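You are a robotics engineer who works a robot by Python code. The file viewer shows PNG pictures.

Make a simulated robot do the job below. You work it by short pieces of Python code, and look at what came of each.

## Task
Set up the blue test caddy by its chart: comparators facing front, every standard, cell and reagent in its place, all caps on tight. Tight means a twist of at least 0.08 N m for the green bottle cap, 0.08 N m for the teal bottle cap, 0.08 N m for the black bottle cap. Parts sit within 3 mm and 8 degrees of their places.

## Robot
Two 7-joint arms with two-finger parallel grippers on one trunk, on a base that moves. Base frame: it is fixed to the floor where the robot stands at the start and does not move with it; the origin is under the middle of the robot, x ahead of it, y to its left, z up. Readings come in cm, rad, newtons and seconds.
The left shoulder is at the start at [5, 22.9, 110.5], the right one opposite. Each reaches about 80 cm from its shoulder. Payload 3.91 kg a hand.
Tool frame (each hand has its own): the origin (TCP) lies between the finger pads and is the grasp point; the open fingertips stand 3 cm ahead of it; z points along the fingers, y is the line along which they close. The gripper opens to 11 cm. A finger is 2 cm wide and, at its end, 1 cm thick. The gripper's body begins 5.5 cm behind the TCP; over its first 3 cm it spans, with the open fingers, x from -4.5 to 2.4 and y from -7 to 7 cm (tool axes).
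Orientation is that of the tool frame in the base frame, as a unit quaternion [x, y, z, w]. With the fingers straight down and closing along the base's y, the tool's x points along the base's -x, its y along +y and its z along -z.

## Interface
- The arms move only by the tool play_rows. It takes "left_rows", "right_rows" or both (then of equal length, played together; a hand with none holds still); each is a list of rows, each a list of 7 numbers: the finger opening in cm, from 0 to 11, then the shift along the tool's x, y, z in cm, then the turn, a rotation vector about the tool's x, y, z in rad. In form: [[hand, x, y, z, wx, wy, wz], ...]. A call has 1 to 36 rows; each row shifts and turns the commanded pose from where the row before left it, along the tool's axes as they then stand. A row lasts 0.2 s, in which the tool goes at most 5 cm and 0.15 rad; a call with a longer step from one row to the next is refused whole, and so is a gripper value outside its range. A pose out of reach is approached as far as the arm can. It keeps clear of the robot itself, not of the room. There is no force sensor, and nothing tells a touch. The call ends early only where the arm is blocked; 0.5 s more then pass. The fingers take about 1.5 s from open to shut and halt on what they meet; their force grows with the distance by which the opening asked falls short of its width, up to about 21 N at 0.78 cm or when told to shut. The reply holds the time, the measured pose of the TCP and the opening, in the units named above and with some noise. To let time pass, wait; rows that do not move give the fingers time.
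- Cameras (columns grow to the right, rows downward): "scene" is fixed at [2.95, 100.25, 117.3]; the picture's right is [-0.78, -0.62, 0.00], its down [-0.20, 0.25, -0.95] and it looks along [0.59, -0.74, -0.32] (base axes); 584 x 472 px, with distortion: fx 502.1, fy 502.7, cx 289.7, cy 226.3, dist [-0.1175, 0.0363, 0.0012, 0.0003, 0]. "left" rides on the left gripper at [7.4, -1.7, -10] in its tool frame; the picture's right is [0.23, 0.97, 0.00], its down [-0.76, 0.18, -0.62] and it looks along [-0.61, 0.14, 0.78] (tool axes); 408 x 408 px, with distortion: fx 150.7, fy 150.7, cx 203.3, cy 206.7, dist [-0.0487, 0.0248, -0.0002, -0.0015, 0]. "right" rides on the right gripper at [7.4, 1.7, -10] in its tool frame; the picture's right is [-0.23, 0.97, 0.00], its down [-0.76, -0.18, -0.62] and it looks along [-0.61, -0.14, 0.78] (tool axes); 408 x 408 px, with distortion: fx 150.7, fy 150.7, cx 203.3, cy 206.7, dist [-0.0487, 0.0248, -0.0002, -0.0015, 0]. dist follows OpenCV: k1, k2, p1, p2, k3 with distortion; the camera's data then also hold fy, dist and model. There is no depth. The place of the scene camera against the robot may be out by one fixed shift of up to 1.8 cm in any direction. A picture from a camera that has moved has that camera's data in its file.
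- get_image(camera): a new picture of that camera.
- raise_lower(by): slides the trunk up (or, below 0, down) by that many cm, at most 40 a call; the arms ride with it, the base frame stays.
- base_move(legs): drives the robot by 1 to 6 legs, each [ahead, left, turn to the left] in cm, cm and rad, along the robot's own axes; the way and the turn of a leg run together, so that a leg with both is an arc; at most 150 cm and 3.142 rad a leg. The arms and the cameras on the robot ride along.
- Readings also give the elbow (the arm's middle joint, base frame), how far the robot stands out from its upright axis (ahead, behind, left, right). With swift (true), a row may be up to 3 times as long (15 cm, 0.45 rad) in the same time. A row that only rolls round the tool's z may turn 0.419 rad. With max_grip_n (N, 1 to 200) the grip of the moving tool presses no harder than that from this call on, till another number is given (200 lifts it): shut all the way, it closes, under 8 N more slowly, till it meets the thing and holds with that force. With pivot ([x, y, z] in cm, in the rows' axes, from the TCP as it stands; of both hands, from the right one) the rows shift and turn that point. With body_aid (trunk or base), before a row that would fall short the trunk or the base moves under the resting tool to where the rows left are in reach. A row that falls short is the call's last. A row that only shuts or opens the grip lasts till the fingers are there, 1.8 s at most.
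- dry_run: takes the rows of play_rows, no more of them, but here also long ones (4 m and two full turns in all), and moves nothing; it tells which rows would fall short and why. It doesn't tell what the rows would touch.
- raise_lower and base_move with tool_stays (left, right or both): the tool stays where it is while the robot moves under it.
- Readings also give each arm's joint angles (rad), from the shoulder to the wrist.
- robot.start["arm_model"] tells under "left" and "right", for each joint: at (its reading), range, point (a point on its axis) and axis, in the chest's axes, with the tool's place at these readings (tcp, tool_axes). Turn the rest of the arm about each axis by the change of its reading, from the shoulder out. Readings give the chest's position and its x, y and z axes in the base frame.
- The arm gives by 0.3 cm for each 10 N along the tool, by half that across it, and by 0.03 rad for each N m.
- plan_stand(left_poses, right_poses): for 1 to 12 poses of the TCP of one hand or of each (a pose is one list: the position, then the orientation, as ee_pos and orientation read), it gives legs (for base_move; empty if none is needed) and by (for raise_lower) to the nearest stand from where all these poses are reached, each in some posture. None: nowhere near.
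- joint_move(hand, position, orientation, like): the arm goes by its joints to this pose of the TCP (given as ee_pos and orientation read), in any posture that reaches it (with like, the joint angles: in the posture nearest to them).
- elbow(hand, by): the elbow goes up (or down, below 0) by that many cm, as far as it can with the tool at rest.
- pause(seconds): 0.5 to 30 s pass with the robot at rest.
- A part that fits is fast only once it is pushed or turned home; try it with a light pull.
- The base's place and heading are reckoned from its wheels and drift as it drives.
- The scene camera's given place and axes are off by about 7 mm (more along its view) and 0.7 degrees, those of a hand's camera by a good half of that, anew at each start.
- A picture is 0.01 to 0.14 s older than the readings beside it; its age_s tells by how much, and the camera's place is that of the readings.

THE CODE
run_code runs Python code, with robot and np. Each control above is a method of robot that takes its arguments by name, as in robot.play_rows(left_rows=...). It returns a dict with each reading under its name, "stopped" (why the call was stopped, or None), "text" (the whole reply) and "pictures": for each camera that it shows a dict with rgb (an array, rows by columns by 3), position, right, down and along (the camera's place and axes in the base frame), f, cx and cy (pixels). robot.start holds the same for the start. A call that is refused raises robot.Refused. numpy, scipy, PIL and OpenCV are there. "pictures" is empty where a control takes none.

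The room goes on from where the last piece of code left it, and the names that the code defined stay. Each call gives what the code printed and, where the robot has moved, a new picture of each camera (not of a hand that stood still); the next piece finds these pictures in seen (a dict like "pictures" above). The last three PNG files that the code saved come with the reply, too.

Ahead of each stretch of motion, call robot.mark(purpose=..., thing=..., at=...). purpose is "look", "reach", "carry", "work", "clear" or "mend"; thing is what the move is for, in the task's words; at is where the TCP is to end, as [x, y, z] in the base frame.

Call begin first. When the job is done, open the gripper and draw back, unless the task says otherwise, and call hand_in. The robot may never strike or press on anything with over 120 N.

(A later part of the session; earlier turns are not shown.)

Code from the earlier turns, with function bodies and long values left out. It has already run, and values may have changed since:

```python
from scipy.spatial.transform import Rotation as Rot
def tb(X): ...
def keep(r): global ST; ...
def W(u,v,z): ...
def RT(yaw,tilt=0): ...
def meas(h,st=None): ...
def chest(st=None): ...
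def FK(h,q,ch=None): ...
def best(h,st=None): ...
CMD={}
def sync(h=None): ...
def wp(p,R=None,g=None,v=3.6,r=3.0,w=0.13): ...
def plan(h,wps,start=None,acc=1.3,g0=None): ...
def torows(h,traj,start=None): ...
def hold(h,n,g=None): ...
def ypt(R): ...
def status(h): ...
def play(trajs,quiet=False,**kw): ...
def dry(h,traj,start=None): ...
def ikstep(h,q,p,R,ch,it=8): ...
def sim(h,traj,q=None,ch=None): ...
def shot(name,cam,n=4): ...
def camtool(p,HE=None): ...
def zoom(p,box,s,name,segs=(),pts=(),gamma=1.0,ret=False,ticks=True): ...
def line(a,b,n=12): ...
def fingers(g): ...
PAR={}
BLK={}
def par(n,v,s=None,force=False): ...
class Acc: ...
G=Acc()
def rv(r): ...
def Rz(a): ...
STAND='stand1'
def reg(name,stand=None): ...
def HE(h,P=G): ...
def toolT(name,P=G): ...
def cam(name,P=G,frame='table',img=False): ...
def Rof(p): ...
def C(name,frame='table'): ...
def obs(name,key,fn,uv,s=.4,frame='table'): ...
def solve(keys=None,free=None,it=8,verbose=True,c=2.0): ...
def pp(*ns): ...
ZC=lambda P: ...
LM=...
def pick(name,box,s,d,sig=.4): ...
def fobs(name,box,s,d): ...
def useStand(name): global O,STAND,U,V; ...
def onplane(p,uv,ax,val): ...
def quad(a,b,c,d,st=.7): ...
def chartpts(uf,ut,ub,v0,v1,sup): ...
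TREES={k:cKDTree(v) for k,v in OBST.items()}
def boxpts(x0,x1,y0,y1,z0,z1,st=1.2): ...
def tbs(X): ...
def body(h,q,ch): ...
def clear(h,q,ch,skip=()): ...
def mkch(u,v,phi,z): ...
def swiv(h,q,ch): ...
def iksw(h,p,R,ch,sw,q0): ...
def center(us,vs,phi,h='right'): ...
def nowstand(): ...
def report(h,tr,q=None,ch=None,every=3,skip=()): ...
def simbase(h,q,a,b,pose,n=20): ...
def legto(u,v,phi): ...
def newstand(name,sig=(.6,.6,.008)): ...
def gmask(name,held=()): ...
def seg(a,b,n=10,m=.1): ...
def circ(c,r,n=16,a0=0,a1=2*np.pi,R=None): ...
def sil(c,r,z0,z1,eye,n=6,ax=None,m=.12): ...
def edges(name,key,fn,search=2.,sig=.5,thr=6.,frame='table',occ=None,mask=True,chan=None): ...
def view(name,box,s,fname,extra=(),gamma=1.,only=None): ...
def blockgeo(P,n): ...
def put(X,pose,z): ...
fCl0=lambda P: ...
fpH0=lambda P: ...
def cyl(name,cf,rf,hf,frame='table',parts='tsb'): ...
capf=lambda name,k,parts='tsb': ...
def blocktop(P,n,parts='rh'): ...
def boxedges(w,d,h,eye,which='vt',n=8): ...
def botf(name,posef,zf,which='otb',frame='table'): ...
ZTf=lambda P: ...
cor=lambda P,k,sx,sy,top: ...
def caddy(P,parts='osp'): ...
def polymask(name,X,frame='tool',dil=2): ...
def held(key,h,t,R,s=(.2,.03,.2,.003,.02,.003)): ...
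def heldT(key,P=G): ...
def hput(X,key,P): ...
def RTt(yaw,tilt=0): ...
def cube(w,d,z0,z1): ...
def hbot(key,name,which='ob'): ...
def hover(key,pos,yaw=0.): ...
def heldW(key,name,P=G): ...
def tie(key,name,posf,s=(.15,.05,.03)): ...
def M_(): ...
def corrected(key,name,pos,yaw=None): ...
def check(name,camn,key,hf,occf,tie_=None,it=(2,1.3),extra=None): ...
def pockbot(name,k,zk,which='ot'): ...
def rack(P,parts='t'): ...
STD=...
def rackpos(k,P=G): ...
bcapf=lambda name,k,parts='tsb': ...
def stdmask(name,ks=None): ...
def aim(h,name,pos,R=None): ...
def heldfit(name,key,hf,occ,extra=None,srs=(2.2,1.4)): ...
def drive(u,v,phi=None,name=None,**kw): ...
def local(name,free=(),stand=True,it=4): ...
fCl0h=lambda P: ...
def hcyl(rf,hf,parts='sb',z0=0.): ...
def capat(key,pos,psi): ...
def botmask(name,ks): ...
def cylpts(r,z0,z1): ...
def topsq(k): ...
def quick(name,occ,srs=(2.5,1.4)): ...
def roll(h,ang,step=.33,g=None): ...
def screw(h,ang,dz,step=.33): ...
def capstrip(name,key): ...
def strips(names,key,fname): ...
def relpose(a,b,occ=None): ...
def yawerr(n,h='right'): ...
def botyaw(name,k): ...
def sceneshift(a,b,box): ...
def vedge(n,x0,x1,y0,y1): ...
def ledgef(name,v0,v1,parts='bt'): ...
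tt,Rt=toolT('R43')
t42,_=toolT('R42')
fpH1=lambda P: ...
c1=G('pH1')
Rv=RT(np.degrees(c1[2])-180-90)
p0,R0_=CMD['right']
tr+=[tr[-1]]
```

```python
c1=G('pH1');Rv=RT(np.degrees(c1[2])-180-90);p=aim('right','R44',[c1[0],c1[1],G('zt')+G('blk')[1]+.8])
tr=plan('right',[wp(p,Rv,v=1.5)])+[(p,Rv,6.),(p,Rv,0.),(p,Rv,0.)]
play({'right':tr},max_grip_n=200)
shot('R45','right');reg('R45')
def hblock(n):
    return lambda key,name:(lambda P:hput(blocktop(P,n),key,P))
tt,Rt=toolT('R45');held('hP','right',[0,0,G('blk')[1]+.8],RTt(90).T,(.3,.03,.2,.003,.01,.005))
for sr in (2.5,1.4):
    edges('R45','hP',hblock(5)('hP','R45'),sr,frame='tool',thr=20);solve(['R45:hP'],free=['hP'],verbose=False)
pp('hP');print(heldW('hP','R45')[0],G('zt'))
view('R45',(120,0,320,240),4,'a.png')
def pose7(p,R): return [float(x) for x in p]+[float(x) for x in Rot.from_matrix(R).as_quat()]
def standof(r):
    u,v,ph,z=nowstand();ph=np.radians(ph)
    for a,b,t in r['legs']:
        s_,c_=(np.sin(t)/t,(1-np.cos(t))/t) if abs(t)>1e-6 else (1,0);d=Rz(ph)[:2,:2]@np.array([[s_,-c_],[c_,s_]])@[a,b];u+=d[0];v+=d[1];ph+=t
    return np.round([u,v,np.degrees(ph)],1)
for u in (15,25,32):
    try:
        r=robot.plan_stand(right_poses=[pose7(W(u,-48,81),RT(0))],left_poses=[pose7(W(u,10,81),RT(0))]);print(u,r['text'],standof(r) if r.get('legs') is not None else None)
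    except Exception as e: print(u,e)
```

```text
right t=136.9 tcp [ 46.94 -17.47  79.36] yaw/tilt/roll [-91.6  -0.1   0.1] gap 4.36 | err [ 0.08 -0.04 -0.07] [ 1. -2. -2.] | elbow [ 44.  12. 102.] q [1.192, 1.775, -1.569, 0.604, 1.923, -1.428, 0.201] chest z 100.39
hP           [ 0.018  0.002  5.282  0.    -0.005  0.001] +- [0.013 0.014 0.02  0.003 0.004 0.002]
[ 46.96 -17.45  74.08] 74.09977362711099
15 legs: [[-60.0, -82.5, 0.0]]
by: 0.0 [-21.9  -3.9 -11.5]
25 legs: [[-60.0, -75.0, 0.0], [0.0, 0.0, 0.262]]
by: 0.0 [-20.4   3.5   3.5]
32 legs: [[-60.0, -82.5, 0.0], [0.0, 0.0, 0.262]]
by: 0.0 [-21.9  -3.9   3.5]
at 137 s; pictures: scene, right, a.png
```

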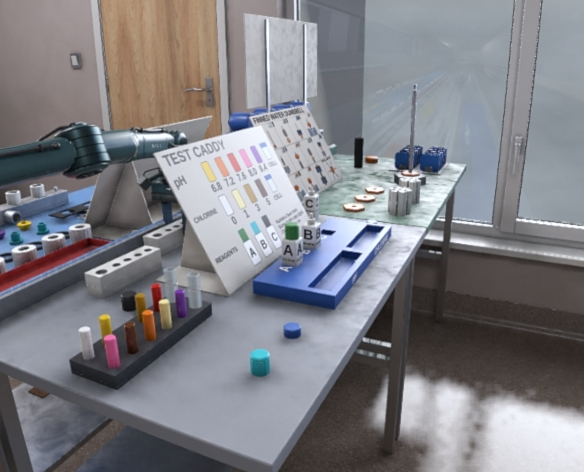

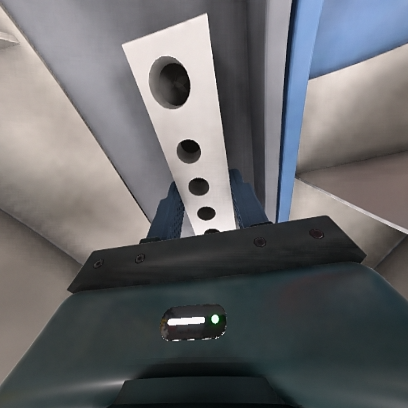

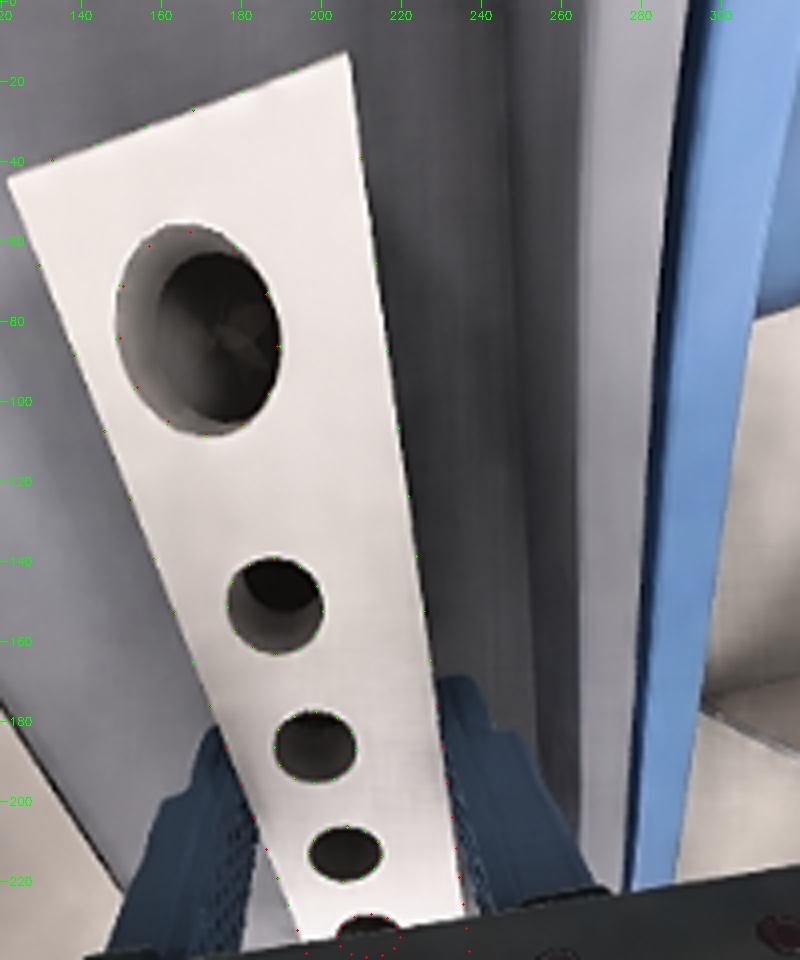

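```python
def rob(x,y,z,psi,tilt=0,st=None):
    "pose given in the robot's own axes"
    u,v,ph,_=st or nowstand();a=np.radians(ph)
    return W(u+x*np.cos(a)-y*np.sin(a),v+x*np.sin(a)+y*np.cos(a),z),RT(ph+psi,tilt)
a=np.array(nowstand());a[3]+=10;ch=mkch(*a);q=ST['right_joint angles'];p,R,_,_=FK('right',q,ch)
pE,RE=rob(30,2.5,95,90)
wpsR=[wp(W(48.5,-1,92),RT(-88),r=6,v=4),wp(W(64,17,94),RT(-40),r=12,w=.148,v=4.5),wp(pE,RE,w=.148,v=4.5)]
tr=plan('right',wpsR,start=(p,R));qE=report('right',tr,q,ch,every=3)
def heldclear(key,X,tr):
    b=(99,'')
    for p,R,g in tr:
        Y=tbs(p+hput(X,key,G)@R.T)
        for o,t in TREES.items(): b=min(b,(round(float(t.query(Y)[0].min()),1),o))
    return b
print(heldclear('hP',boxpts(-2.2,2.2,-9.9,9.9,0,4.5),tr))
CLS=(28,66,-95,110.5);ch=mkch(*CLS);q=ST['left_joint angles'];p,R,_,_=FK('left',q,ch);print(tb(p),ypt(R))
c0=G('Cl0');RC=RT(np.degrees(c0[2])-180+90)
tr=plan('left',[wp(W(54,18,93),RT(-185),w=.148,r=8),wp(W(c0[0],c0[1],83),RC,w=.148,r=0),wp(W(c0[0],c0[1],79.35))],start=(p,R));report('left',tr,q,ch,every=4)
```

```text
2 [ 47.5 -11.9  90.3] [ 1.17  2.04 -1.54  1.12  1.88 -1.35  0.43] 0.0 (4.6, 'grip/nb') [ 37.  16. 115.]
  5 [49.8 -0.4 92. ] [ 1.14  2.34 -1.49  1.75  1.83 -1.29  0.66] 0.0 (6.6, 'grip/nb') [ 31.  22. 119.]
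  8 [57.5  9.5 93.2] [ 1.12  2.35 -1.35  2.16  1.77 -1.3   0.66] 0.0 (13.7, 'grip/nb') [ 31.  22. 120.]
  11 [64.1 18.9 93.9] [ 1.09  2.18 -1.17  2.43  1.75 -1.37  0.69] 0.0 (17.4, 'elbow/chart') [ 35.  18. 119.]
  14 [68.9 28.3 94.3] [ 1.06  1.81 -0.96  2.51  1.73 -1.53  0.79] 0.153 (12.1, 'elbow/chart') [ 43.  13. 114.]
  17 [73.  37.7 94.5] [ 1.1   1.18 -0.91  2.51  1.67 -1.83  0.92] 0.159 (16.1, 'elbow/nb') [ 60.  12. 105.]
  20 [77.1 47.1 94.7] [ 1.21  0.66 -1.07  2.46  1.6  -1.96  0.83] 0.0 (24.2, 'upper/ledge') [ 74.  19. 102.]
  23 [81.2 56.5 94.9] [ 1.28  0.29 -1.19  2.19  1.51 -1.96  0.49] 0.0 (25.3, 'upper/ledge') [ 81.  29. 103.]
  26 [83.3 61.4 95. ] [ 1.32  0.13 -1.24  2.02  1.47 -1.94  0.26] 0.0 (25.9, 'upper/ledge') [ 83.  33. 103.]
  min clearance (4.1, 'grip/nb') max err 0.193
(6.6, 'ledge')
[ 62.56  29.61 102.32] (np.float64(-95.02557910979397), np.float64(0.13589572556241372), np.float64(0.024512446110442523))
  3 [ 60.5  26.8 100.1] [-0.29  1.98  0.37  2.06  1.94 -1.44  0.22] 0.0 (27.5, 'grip/ledge') [ 78.  51. 122.]
  7 [57.3 22.5 96.6] [-0.61  2.14  0.53  1.95  1.95 -1.27 -0.34] 0.0 (24.0, 'grip/ledge') [ 75.  45. 124.]
  11 [53.8 18.  93. ] [-0.87  2.29  0.66  1.79  1.95 -1.17 -0.9 ] 0.0 (15.8, 'grip/chart') [ 71.  40. 123.]
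  15 [50.  13.3 89.3] [-1.1   2.44  0.79  1.58  1.96 -1.13 -1.49] 0.0 (10.1, 'grip/chart') [ 67.  35. 120.]
  19 [45.9  8.5 85.5] [-1.15  2.57  0.77  1.32  2.08 -1.06 -2.16] 0.333 (8.1, 'grip/chart') [ 64.  33. 120.]
  23 [43.3  5.4 80. ] [-1.15  2.57  0.72  1.16  2.16 -0.97 -2.59] 0.829 (5.7, 'cam/nb') [ 64.  33. 120.]
  24 [43.3  5.4 79.4] [-1.15  2.57  0.71  1.16  2.17 -0.95 -2.6 ] 0.854 (5.5, 'cam/nb') [ 64.  33. 120.]
  min clearance (5.5, 'cam/nb') max err 0.854
at 137 s; pictures: none, as the robot has not moved
```

```python
robot.mark(purpose='carry',thing='pH comparator',at=list(W(3.7,-11.5,80.5)))
r=keep(robot.raise_lower(by=10));print(r['stopped']);sync();status('right')
pE,RE=rob(32,0,95,90)
wpsR=[wp(W(48.5,-2,92),RT(-88),r=6,v=4),wp(W(70,12,94),RT(-40),r=12,w=.148,v=4.8),wp(W(85,34,95),RT(20),r=12,w=.148,v=4.8),wp(pE,RE,w=.148,v=4.8)]
tr=plan('right',wpsR);qE=report('right',tr,every=3);print(heldclear('hP',boxpts(-2.2,2.2,-9.9,9.9,0,4.5),tr));print(dry('right',tr))
shot('R46','right');reg('R46');view('R46',(100,0,320,240),3,'a.png',extra=[(hblock(5)('hP','R46')(G),'tool')])
```

```text
None
right t=138.7 tcp [ 47.08 -17.47  89.34] yaw/tilt/roll [-91.5  -0.1   0.1] gap 4.36 | err [0. 0. 0.] [0. 0. 0.] | elbow [ 44.  12. 112.] q [1.248, 1.77, -1.607, 0.599, 1.902, -1.428, 0.199] chest z 110.71
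  2 [ 47.6 -12.   90.3] [ 1.22  2.03 -1.56  1.11  1.85 -1.37  0.43] 0.0 (4.4, 'grip/nb') [ 37.  16. 115.]
  5 [50.8 -1.  92.1] [ 1.18  2.3  -1.49  1.73  1.79 -1.32  0.66] 0.0 (6.0, 'grip/nb') [ 32.  21. 118.]
  8 [61.8  6.7 93.2] [ 1.15  2.17 -1.32  2.02  1.74 -1.38  0.68] 0.0 (9.7, 'grip/nb') [ 35.  18. 118.]
  11 [70.9 14.6 94. ] [ 1.12  1.9  -1.14  2.17  1.69 -1.5   0.68] 0.0 (12.4, 'elbow/chart') [ 41.  14. 115.]
  14 [77.8 23.4 94.5] [ 1.14  1.53 -1.02  2.24  1.63 -1.67  0.66] 0.0 (13.4, 'elbow/chart') [ 51.  11. 110.]
  17 [82.7 32.8 94.8] [ 1.2   1.13 -1.03  2.23  1.57 -1.83  0.58] 0.0 (17.0, 'elbow/nb') [ 62.  12. 106.]
  20 [84.8 42.8 95. ] [ 1.27  0.76 -1.11  2.2   1.54 -1.89  0.47] 0.0 (24.3, 'elbow/nb') [ 72.  17. 105.]
  23 [84.9 53.2 95. ] [ 1.32  0.42 -1.21  2.12  1.5  -1.91  0.3 ] 0.0 (25.9, 'upper/ledge') [ 79.  25. 104.]
  26 [84.8 58.6 95. ] [ 1.35  0.24 -1.26  2.03  1.48 -1.9   0.17] 0.0 (26.3, 'upper/ledge') [ 82.  30. 105.]
  min clearance (3.6, 'grip/nb') max err 0.0
(5.4, 'nb')
every row is in reach
at 139 s; pictures: scene, right, left, a.png
```

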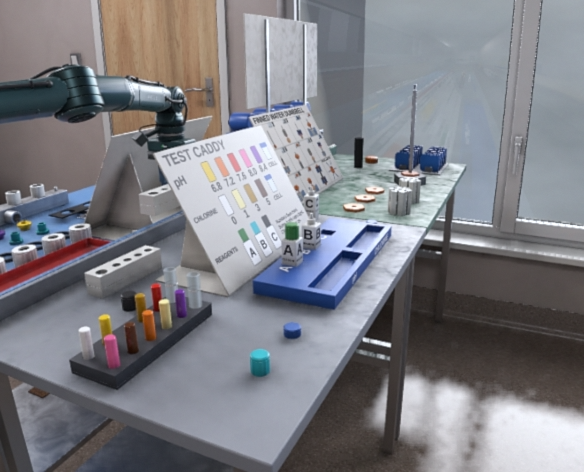

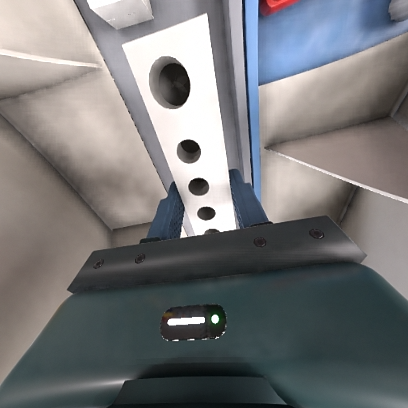

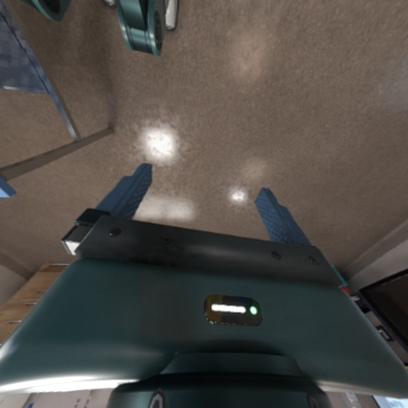

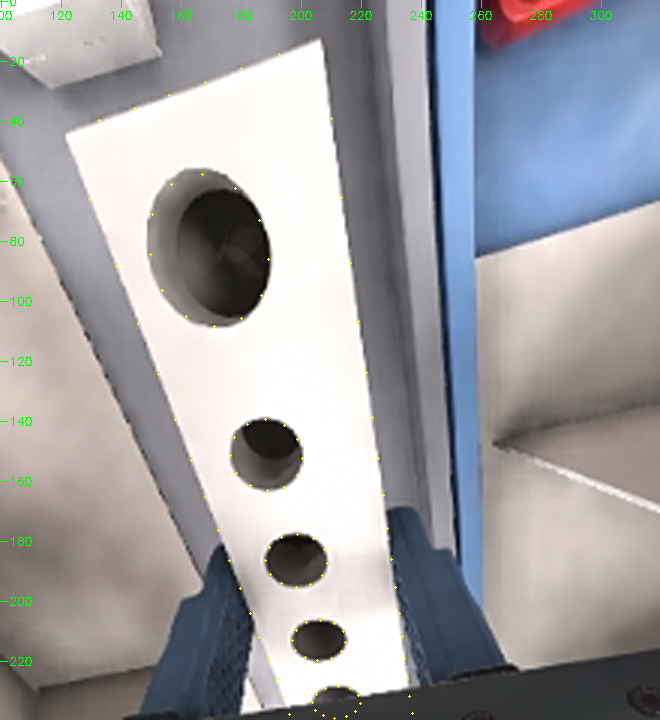

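```python
wpsR=[wp(W(48.5,-2,93),RT(-88),r=6,v=4),wp(W(70,12,96),RT(-40),r=12,w=.148,v=4.8),wp(W(85,34,96),RT(20),r=12,w=.148,v=4.8),wp(pE,RE,w=.148,v=4.8)]
tr=plan('right',wpsR);print(dry('right',tr))
play({'right':tr})
# left arm: posture for the pick, and the joint-space way to it
CLS=(28,66,-95,110.5);ch=mkch(*CLS)
pPre,RPre=W(46,13,92),RT(100)
for sw in (0,20,35):
    qg,e=iksw('left',W(c0[0],c0[1],79.35),RC,ch,sw,[1.3,.5,-1.4,.9,1.6,-1.3,-2.6]);qp,e2=iksw('left',pPre,RPre,ch,sw,qg)
    print(sw,qg,round(e,2),clear('left',qg,ch),qp,round(e2,2),clear('left',qp,ch))
qg,e=iksw('left',W(c0[0],c0[1],79.35),RC,ch,25,[1.3,.5,-1.4,.9,1.6,-1.3,-2.6]);qp,e2=iksw('left',pPre,RPre,ch,25,qg)
q0=np.array(ST['left_joint angles'])
for s_ in np.linspace(0,1,7):
    q=q0+(qp-q0)*s_;p,R,_,_=FK('left',q,ch);print(tb(p),np.round(ypt(R)),clear('left',q,ch))
```

```text
every row is in reach
right t=144.4 tcp [84.65 58.7  94.88] yaw/tilt/roll [78.6 -0.  -0. ] gap 4.36 | err [-0.19  0.07 -0.12] [-1. -0.  2.] | elbow [ 82.  29. 110.] q [1.553, 0.276, -1.424, 2.03, 1.618, -1.707, 0.182] chest z 109.97
0 [ 1.35  0.45 -1.58  1.    1.46 -1.38 -2.55] 0.0 (4.0, 'wrist/chart') [ 1.58  0.76 -1.57  1.56  1.58 -1.58 -2.08] 0.0 (7.6, 'grip/chart')
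20 [ 1.53  0.41 -1.96  1.    1.77 -1.21 -2.56] 0.0 (4.0, 'wrist/chart') [ 1.9   0.7  -2.03  1.56  1.83 -1.33 -2.11] 0.0 (7.6, 'grip/chart')
35 [ 1.65  0.35 -2.24  1.    2.02 -1.09 -2.6 ] 0.0 (4.0, 'wrist/chart') [ 2.08  0.6  -2.34  1.56  2.03 -1.16 -2.18] 0.0 (7.6, 'grip/chart')
[ 62.57  29.64 102.56] [-95.   0.   0.] (30.0, 'grip/ledge')
[63.44 28.28 98.46] [-113.    6.  -13.] (27.4, 'grip/ledge')
[60.01 25.7  94.23] [-140.   18.  -18.] (22.2, 'grip/ledge')
[53.74 22.73 91.35] [-171.   29.  -11.] (16.3, 'grip/ledge')
[47.45 20.18 89.93] [160.  29.   1.] (14.4, 'grip/chart')
[44.19 17.41 89.69] [129.  16.   8.] (10.2, 'grip/chart')
[46. 13. 92.] [100.   0.   0.] (7.6, 'grip/chart')
at 144 s; pictures: scene, right
```

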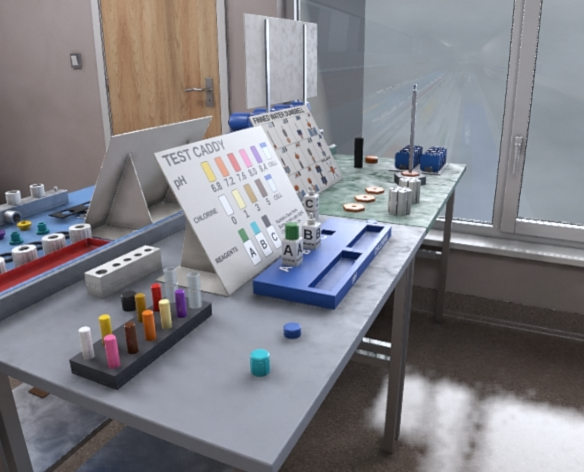

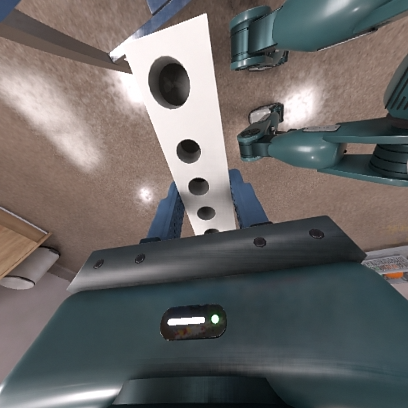

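```python
robot.mark(purpose='reach',thing='chlorine comparator',at=list(W(c0[0],c0[1],79.35)))
a=nowstand();l1=legto(a[0]-2,66.8,-95);d=Rz(np.radians(95))@[28-(a[0]-2),66.3-66.8,0];l2=[float(d[0]),float(d[1]),0.];print(l1,l2)
r=keep(robot.base_move(legs=[l1,l2]));print(r['stopped'],np.round(nowstand(),1));newstand('stand8',(.8,.8,.02));sync();status('left');status('right')
shot('L2','left');reg('L2');shot('R47','right');reg('R47')
view('L2',(0,0,408,300),3.4,'a.png',extra=[(fCl0(G),'table'),(rack(G),'table'),(capf('L2','black0')(G),'table'),(ledgef('L2',35,-10)(G),'table')])
view('R47',(0,0,408,300),3.4,'b.png',extra=[(fCl0(G),'table'),(rack(G),'table'),(capf('R47','black0')(G),'table'),(capf('R47','teal0')(G),'table')])
```

```text
[-2.9403772686787177, -0.5365411338816153, -1.4565363956946] [2.536306296165466, -23.253256998159234, 0.0]
None [ 28.5  67.3 -96.9 110. ]
left t=150.6 tcp [ 61.86  29.71 102.01] yaw/tilt/roll [-96.9   0.1   0.1] gap 10.98 | err [0. 0. 0.] [0. 0. 0.] | elbow [ 80.  54. 119.] q [-0.026, 1.854, 0.253, 2.107, 1.927, -1.613, 0.585] chest z 110.02
right t=150.6 tcp [24.77 35.58 94.93] yaw/tilt/roll [-6.8 -0.2  0. ] gap 4.36 | err [0. 0. 0.] [0. 0. 0.] | elbow [ -5.  36. 110.] q [1.552, 0.274, -1.424, 2.028, 1.618, -1.707, 0.183] chest z 110.02
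at 151 s; pictures: scene, right, left, a.png, b.png
```

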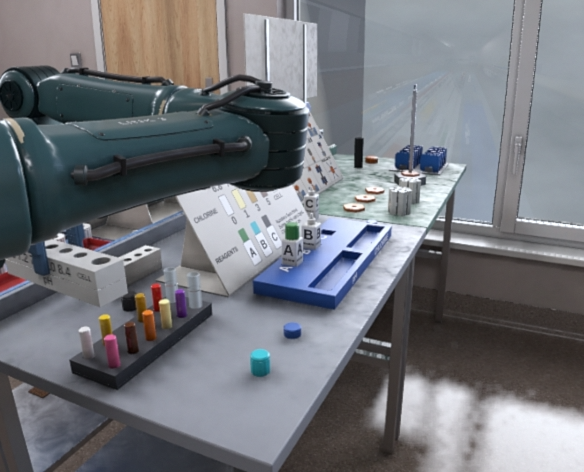

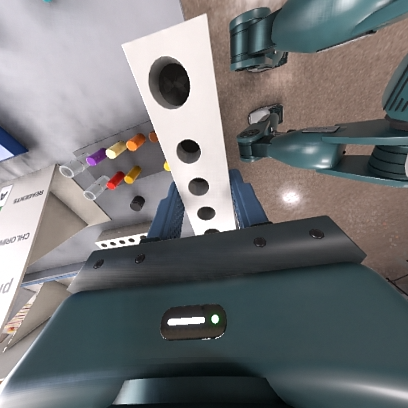

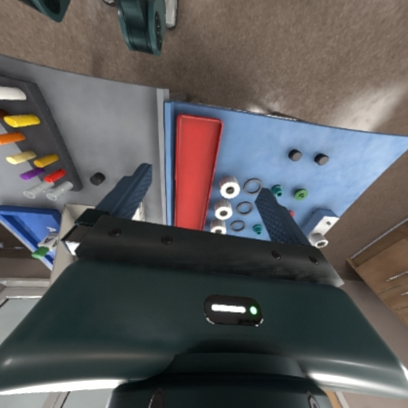

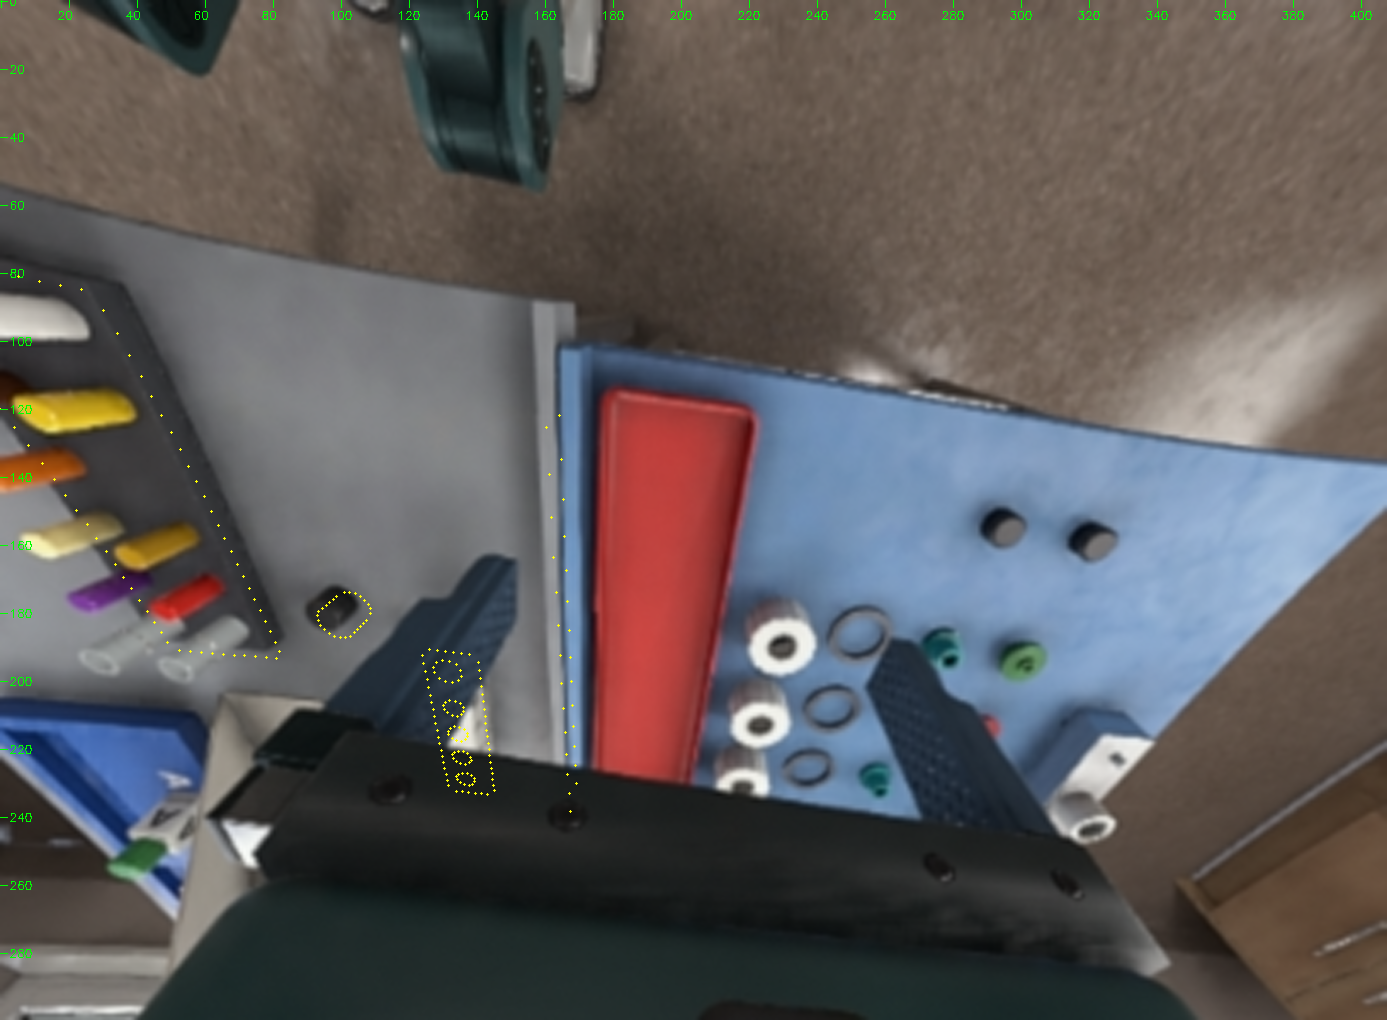

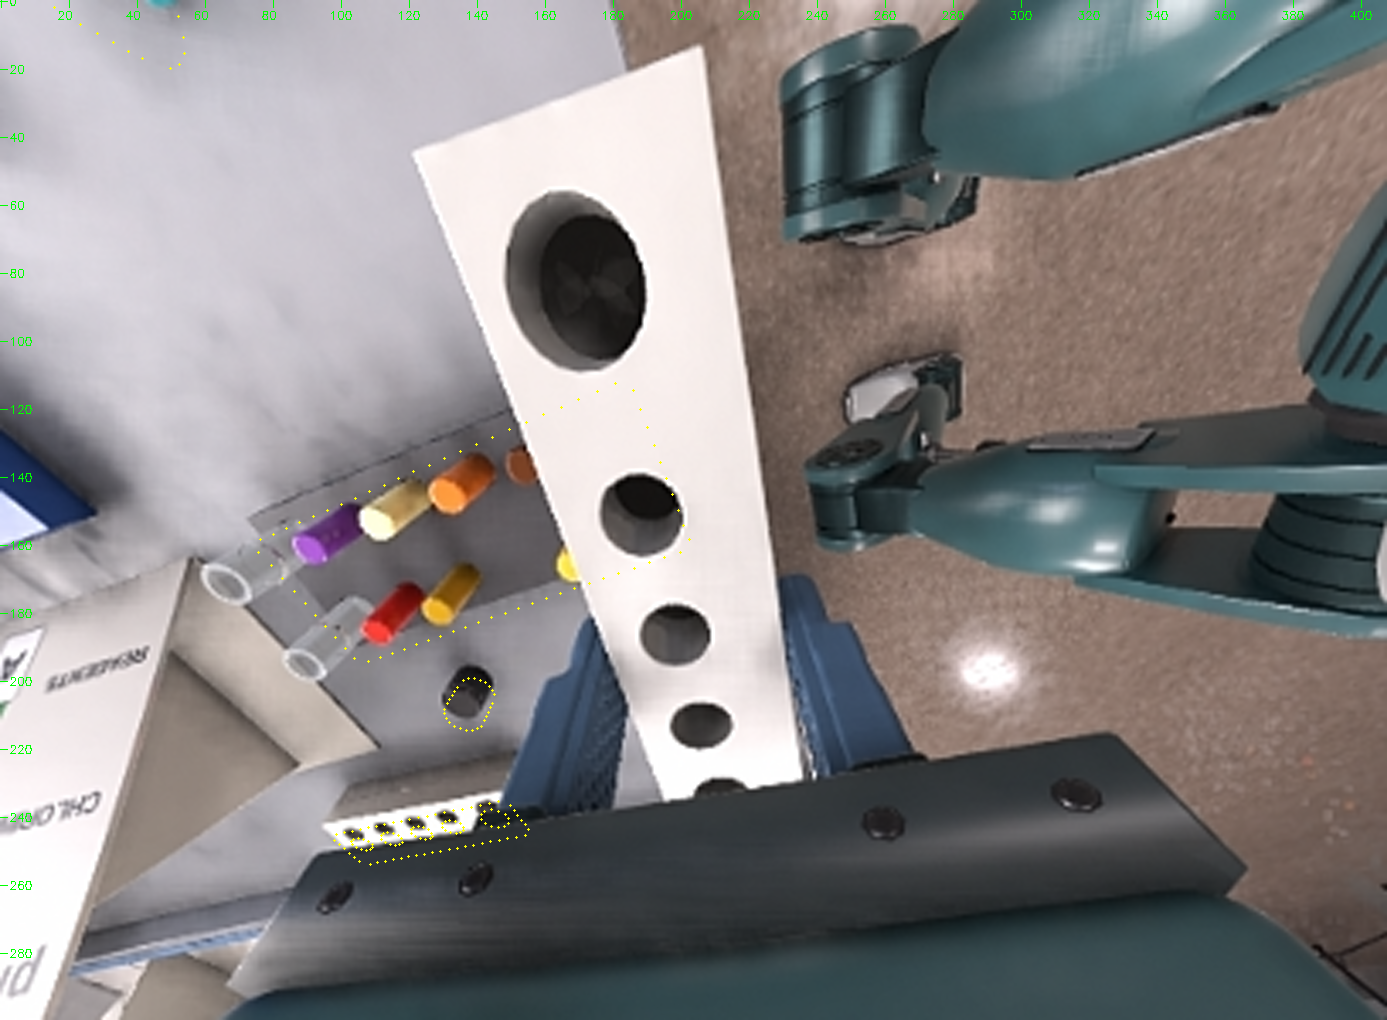

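```python
pick('R47',(0,0),3.4,dict(purple=(311,546),pale=(378,523),orange=(446,496),red=(379,628),amber=(438,609),cellF=(227,583),cellR=(305,663),clh4=(353,833),chBL=(379,747)),.5)
pick('L2',(0,0),3.4,dict(cellF=(100,661),cellR=(176,670),purple=(83,602),red=(166,610),amber=(131,559)),.7)
local('R47',['he_left'] and [],it=6)
occ=polymask('R47',hput(cube(4.5,19.9,0,4.5),'hP',G))
for sr in (2,1.3):
    edges('R47','rack',lambda P:rack(P,'t'),sr,occ=occ|stdmask('R47'),thr=4);edges('R47','Cl0',fCl0,sr,thr=20,sig=.7);edges('R47','black0',capf('R47','black0','sbt'),sr,sig=.6)
    edges('L2','rack',lambda P:rack(P,'B'),sr*1.3,occ=stdmask('L2'),thr=4);edges('L2','black0',capf('L2','black0','sbt'),sr,sig=.6)
    edges('L2','ledge',ledgef('L2',34,0,'t'),sr,thr=4,sig=.8);edges('L2','cad',lambda P:caddy(P,'os'),sr,thr=6,sig=.7,occ=botmask('L2',['A1','B1'])|polymask('L2',np.array([[20,3,74],[20,-39,74],[35,-39,100],[35,3,100]]),'table'))
    solve(it=3,verbose=sr<1.5)
useStand(STAND);pp('stand8','he_left','he_right','n_L2','n_R47');print(np.round(nowstand(),1))
c0=G('Cl0');RC=RT(np.degrees(c0[2])-180+90);ch=chest()
pPre,RPre=W(45.5,11,90.5),RT(97)
qg,e=iksw('left',W(c0[0],c0[1],79.35),RC,ch,20,[1.3,.5,-1.4,.9,1.6,-1.3,-2.6]);qp,e2=iksw('left',pPre,RPre,ch,12,qg);print(qg,e,qp,e2)
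q0=np.array(ST['left_joint angles'])
for s_ in np.linspace(0,1,7):
    q=q0+(qp-q0)*s_;p,R,_,_=FK('left',q,ch);print(tb(p),np.round(ypt(R)),clear('left',q,ch))
tr=plan('left',[wp(W(54,18,93),RT(-185),w=.148,r=8),wp(W(c0[0],c0[1],83),RC,w=.148,r=0),wp(W(c0[0],c0[1],79.35))]);print(dry('left',tr))
view('L2',(0,60,204,280),5,'a.png')
```

```text
rms 0.67 worst [('S0:cFLb', 2.1), ('L0:cFRt', 2.0), ('S0:sB0', 1.9), ('R13:rFLt', 1.8), ('R2:cBLb', 1.8), ('R13:cFLb', 1.7), ('R47:red', 1.6), ('S0:cBLb', 1.5)]
stand8       [45.473 32.927  0.222] +- [0.085 0.091 0.002]
he_left      [ 0.089 -0.384 -0.553  0.003 -0.007  0.006] +- [0.049 0.044 0.073 0.002 0.002 0.002]
he_right     [-0.047 -0.251 -0.077 -0.001  0.003 -0.004] +- [0.019 0.013 0.042 0.001 0.001 0.001]
n_L2         [-0.048  0.015  0.041  0.     0.001 -0.   ] +- [0.045 0.047 0.046 0.001 0.001 0.001]
n_R47        [ 0.048 -0.018 -0.035  0.    -0.     0.   ] +- [0.045 0.047 0.042 0.001 0.001 0.001]
[ 28.3  66.5 -95.5 110. ]
[ 1.54  0.41 -1.96  0.98  1.78 -1.22 -2.57] 3.312249817440418e-14 [ 1.73  0.68 -1.84  1.43  1.72 -1.42 -2.19] 5.395219252374011e-14
[ 62.55  29.87 102.05] [-95.   0.   0.] (29.5, 'grip/ledge')
[64.48 28.07 98.26] [-114.    5.  -11.] (27.2, 'grip/ledge')
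[62.53 25.29 93.79] [-139.   16.  -15.] (23.0, 'grip/ledge')
[57.45 21.87 90.27] [-168.   25.  -10.] (17.3, 'grip/ledge')
[51.33 18.53 88.41] [161.  25.   1.] (14.3, 'grip/ledge')
[46.7  15.22 88.26] [129.  14.   7.] (10.9, 'grip/chart')
[45.5 11.  90.5] [97.  0.  0.] (5.9, 'grip/chart')
left hand would fall short: row 19, 20, 21, 22, 23, 24 (row 19: joint 1, 2 at its end (1 is at the shoulder); short by 1.9 cm and 0.14 rad; another posture of the arm reaches the last pose; with body_aid the robot looks for a place from which the rows are in reach)
at 151 s; pictures: scene, a.png
```

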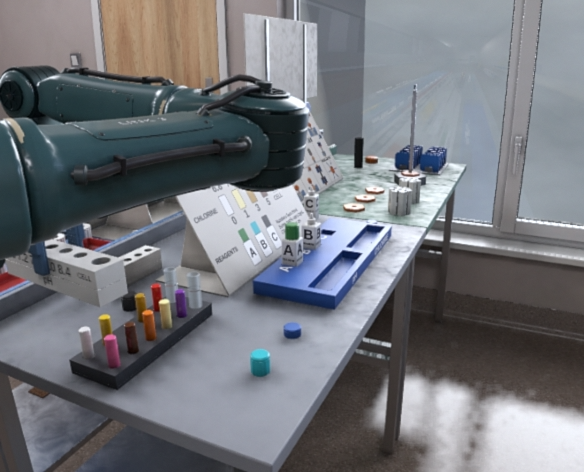

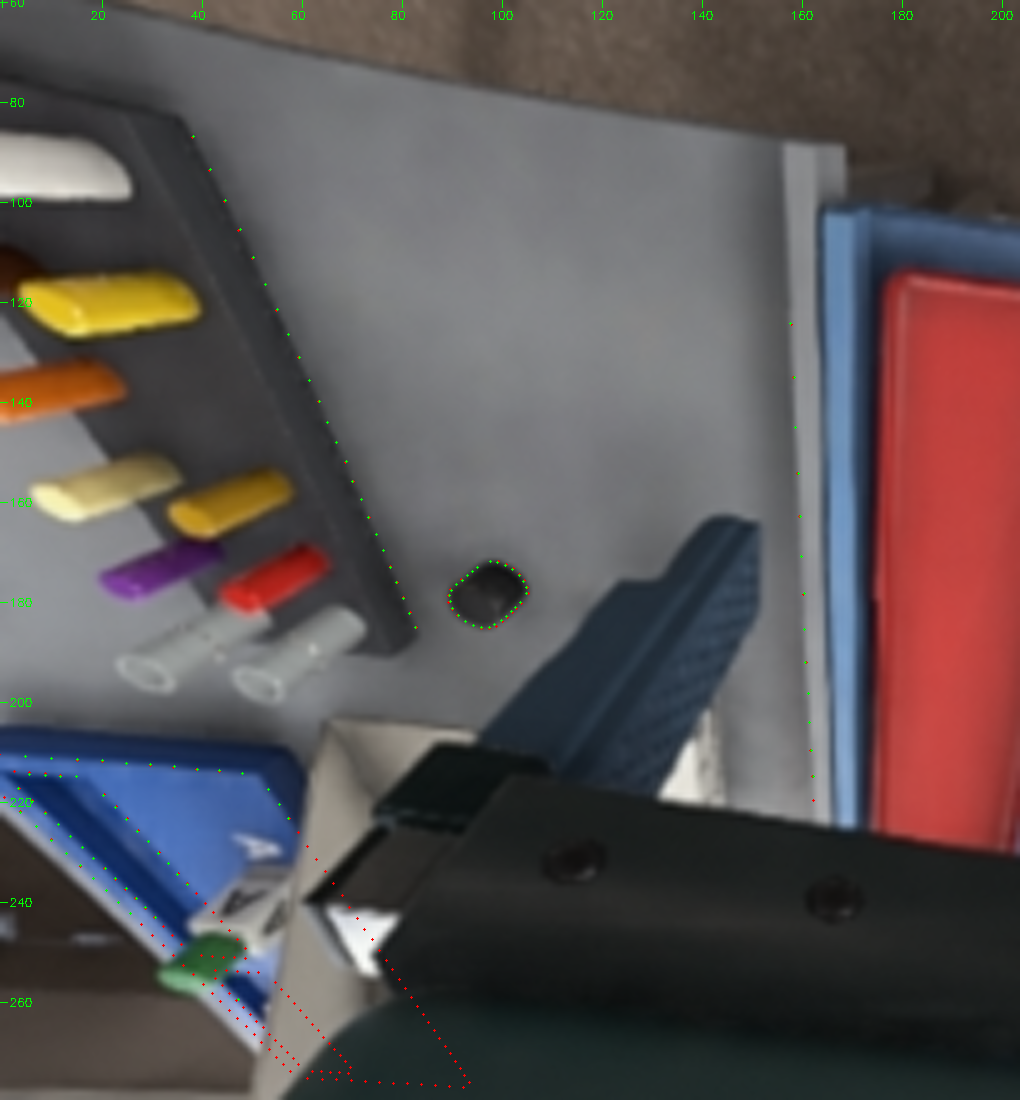

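```python
r=keep(robot.joint_move(hand='left',position=[float(x) for x in pPre],orientation=[float(x) for x in Rot.from_matrix(RPre).as_quat()],like=[float(x) for x in qp]))
print(r['stopped']);CMD['left']=(pPre,RPre);status('left')
shot('L3','left');reg('L3')
view('L3',(0,0,408,260),3.4,'a.png',extra=[(fCl0(G),'table'),(rack(G),'table'),(capf('L3','black0')(G),'table'),(ledgef('L3',35,-10)(G),'table')])
```

```text
None
left t=154.6 tcp [45.44 10.98 90.47] yaw/tilt/roll [97.   0.2 -0.2] gap 10.98 | err [-0.06 -0.02 -0.03] [ 4. -2. -0.] | elbow [ 66.  32. 113.] q [1.719, 0.677, -1.808, 1.435, 1.705, -1.449, -2.19] chest z 109.68
at 155 s; pictures: scene, left, a.png
```

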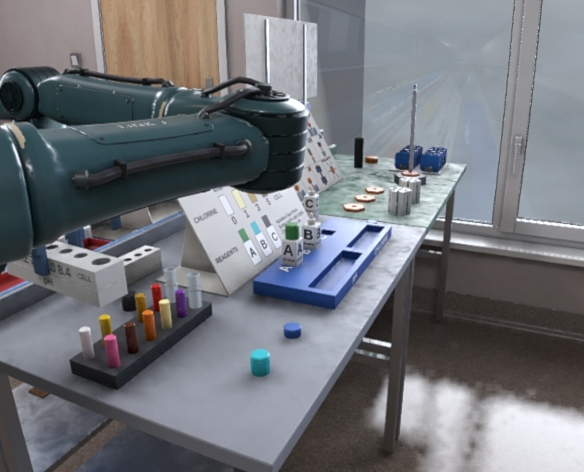

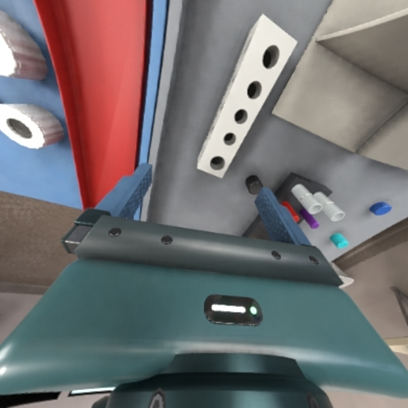

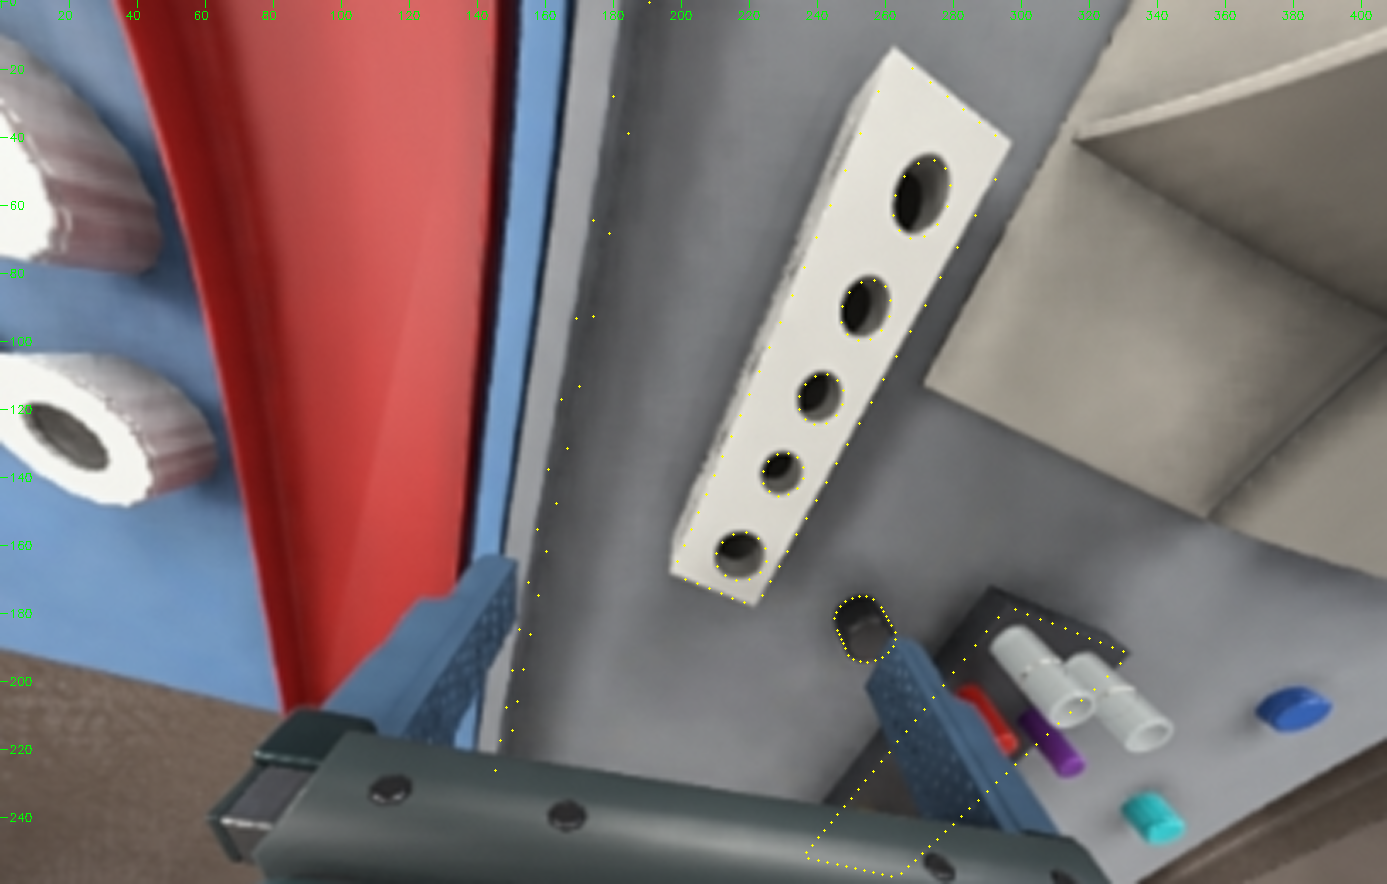

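```python
import inspect
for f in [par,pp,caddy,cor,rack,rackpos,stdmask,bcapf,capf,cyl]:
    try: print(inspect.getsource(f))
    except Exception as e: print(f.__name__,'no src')
np.set_printoptions(precision=3,suppress=True,linewidth=160)
for n in PAR:
    if not n.startswith('n_') and n not in LM: print(n,PAR[n]['v'],PAR[n].get('sd'))
print(STD); print(list(TREES)); print(len(BLK))
```

```text
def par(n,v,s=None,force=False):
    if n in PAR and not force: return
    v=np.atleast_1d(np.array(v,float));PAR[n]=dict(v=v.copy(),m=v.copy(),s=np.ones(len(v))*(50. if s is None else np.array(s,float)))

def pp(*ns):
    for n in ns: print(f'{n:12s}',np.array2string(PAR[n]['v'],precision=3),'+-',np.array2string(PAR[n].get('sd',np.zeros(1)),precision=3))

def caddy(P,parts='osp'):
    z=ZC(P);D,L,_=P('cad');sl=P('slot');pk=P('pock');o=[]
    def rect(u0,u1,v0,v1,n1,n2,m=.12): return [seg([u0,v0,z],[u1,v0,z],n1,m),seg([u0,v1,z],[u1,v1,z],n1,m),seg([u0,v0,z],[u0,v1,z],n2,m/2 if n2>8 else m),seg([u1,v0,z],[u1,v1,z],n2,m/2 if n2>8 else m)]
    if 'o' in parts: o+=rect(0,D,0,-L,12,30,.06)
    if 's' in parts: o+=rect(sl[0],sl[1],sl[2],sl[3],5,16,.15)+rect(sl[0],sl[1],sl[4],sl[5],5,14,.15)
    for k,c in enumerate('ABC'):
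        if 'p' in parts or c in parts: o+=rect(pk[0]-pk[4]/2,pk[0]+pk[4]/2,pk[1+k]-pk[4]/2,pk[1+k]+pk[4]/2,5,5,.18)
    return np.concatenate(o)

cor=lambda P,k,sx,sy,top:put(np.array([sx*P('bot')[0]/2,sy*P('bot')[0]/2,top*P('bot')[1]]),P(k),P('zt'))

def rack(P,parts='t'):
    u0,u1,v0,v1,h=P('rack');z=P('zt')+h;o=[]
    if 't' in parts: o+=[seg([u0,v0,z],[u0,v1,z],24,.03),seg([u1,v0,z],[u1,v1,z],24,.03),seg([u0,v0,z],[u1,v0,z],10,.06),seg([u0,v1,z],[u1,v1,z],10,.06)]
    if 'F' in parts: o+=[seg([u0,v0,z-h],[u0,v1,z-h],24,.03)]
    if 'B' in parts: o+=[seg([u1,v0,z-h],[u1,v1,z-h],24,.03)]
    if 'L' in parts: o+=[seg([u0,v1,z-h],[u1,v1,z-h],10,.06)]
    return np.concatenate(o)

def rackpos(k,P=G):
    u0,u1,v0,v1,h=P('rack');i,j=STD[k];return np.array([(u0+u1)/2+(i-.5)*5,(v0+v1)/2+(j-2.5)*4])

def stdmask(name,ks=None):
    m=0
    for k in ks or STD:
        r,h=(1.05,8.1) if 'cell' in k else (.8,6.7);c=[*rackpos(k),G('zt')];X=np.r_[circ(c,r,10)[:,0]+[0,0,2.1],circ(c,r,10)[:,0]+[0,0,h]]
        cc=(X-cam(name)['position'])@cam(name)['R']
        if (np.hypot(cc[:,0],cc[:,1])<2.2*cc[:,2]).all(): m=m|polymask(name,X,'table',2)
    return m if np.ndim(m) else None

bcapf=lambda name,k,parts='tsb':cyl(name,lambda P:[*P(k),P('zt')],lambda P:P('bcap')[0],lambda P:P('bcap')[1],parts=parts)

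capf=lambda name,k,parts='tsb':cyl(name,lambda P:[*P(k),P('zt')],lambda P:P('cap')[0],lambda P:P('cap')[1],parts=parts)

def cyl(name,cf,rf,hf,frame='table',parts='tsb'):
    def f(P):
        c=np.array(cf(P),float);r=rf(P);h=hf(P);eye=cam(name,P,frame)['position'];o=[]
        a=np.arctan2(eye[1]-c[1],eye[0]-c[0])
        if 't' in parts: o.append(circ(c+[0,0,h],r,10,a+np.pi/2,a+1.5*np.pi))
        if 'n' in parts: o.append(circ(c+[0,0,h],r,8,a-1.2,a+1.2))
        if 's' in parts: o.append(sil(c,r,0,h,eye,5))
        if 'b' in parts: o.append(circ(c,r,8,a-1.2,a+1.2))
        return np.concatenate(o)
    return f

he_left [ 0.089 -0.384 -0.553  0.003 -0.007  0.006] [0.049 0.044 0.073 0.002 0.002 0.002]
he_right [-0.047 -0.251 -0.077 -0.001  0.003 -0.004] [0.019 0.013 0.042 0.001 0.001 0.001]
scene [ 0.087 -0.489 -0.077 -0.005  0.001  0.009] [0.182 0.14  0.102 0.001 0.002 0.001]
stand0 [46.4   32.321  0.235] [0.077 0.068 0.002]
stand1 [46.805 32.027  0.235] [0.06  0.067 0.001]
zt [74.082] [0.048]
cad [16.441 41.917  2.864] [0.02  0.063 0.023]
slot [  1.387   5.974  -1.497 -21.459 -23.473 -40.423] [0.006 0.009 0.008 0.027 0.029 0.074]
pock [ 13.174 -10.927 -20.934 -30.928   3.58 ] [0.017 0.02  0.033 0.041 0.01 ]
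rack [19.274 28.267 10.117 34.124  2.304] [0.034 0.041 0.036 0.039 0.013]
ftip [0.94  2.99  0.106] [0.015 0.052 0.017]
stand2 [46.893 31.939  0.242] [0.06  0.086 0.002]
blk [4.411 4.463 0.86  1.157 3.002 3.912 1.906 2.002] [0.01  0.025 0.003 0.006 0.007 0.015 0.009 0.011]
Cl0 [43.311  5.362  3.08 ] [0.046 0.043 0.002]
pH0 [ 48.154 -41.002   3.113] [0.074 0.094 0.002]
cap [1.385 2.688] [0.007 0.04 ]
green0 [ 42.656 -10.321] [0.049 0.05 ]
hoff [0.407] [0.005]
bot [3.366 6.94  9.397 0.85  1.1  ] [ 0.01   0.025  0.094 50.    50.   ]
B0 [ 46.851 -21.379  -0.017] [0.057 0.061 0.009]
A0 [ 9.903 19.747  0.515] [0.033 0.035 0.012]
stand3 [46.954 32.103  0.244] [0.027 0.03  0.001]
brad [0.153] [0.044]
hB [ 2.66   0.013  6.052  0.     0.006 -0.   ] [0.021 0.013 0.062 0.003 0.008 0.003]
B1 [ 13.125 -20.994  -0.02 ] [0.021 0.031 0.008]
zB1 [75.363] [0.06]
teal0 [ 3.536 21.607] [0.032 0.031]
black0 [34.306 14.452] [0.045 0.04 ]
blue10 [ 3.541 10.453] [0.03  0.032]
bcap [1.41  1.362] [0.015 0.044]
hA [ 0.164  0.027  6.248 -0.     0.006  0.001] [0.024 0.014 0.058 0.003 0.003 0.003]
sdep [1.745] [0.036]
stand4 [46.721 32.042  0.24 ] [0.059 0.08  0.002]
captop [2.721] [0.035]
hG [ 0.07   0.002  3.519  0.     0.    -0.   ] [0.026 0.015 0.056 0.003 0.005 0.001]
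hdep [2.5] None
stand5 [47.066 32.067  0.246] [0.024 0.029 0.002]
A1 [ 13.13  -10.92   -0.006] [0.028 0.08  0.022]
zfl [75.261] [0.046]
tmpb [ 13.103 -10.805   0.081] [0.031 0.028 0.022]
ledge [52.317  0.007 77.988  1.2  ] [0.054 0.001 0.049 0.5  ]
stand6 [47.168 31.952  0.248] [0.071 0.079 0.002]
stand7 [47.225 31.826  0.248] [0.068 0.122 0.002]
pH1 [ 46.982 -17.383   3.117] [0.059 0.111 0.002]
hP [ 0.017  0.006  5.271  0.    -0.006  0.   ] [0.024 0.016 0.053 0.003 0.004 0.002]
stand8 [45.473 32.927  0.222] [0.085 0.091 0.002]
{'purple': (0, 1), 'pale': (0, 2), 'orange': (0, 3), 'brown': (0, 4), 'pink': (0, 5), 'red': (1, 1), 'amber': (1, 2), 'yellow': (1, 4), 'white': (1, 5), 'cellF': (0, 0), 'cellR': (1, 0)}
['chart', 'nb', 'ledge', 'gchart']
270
at 155 s; pictures: none, as the robot has not moved
```

```python
status('left');status('right')
sm=stdmask('L3')
for sr in (2.5,1.4):
    print(edges('L3','Cl',fCl0,sr), edges('L3','black',capf('L3','black0'),sr), edges('L3','rack',rack,sr,occ=sm), edges('L3','ledge',ledgef('L3',-25,30),sr))
    solve(it=4)
useStand(STAND);pp('he_left','Cl0','stand8','n_L3','black0')
view('L3',(0,0,408,408),3,'a.png')
```

```text
left t=154.6 tcp [45.437 10.979 90.466] yaw/tilt/roll [97.   0.2 -0.2] gap 10.98 | err [-0.063 -0.021 -0.034] [ 4. -2. -0.] | elbow [ 66.  32. 113.] q [1.719, 0.677, -1.808, 1.435, 1.705, -1.449, -2.19] chest z 109.68
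right t=154.6 tcp [25.375 34.605 94.959] yaw/tilt/roll [-5.4 -0.1  0. ] gap 4.36 | err [-0.004 -0.133  0.028] [-0. -1. -0.] | elbow [ -5.  34. 110.] q [1.559, 0.274, -1.417, 2.026, 1.627, -1.712, 0.183] chest z 109.68
111 21 8 9
rms 0.7 worst [('L3:ledge', 2.8), ('S0:cFLb', 2.2), ('L0:cFRt', 2.1), ('S0:sB0', 2.0), ('R13:rFLt', 1.9), ('R2:cBLb', 1.8), ('R13:cFLb', 1.8), ('R47:red', 1.7)]
111 21 9 9
rms 0.67 worst [('S0:cFLb', 2.2), ('L0:cFRt', 2.1), ('S0:sB0', 2.0), ('R13:rFLt', 1.9), ('R2:cBLb', 1.8), ('R13:cFLb', 1.8), ('R47:red', 1.6), ('S0:cBLb', 1.5)]
he_left      [ 0.078 -0.369 -0.497  0.002 -0.007  0.007] +- [0.041 0.038 0.057 0.002 0.001 0.002]
Cl0          [43.334  5.375  3.08 ] +- [0.044 0.041 0.002]
stand8       [45.522 32.885  0.222] +- [0.07  0.084 0.002]
n_L3         [-0.035  0.008 -0.03   0.     0.    -0.   ] +- [0.041 0.043 0.041 0.001 0.001 0.001]
black0       [34.326 14.464] +- [0.043 0.038]
at 155 s; pictures: a.png
```

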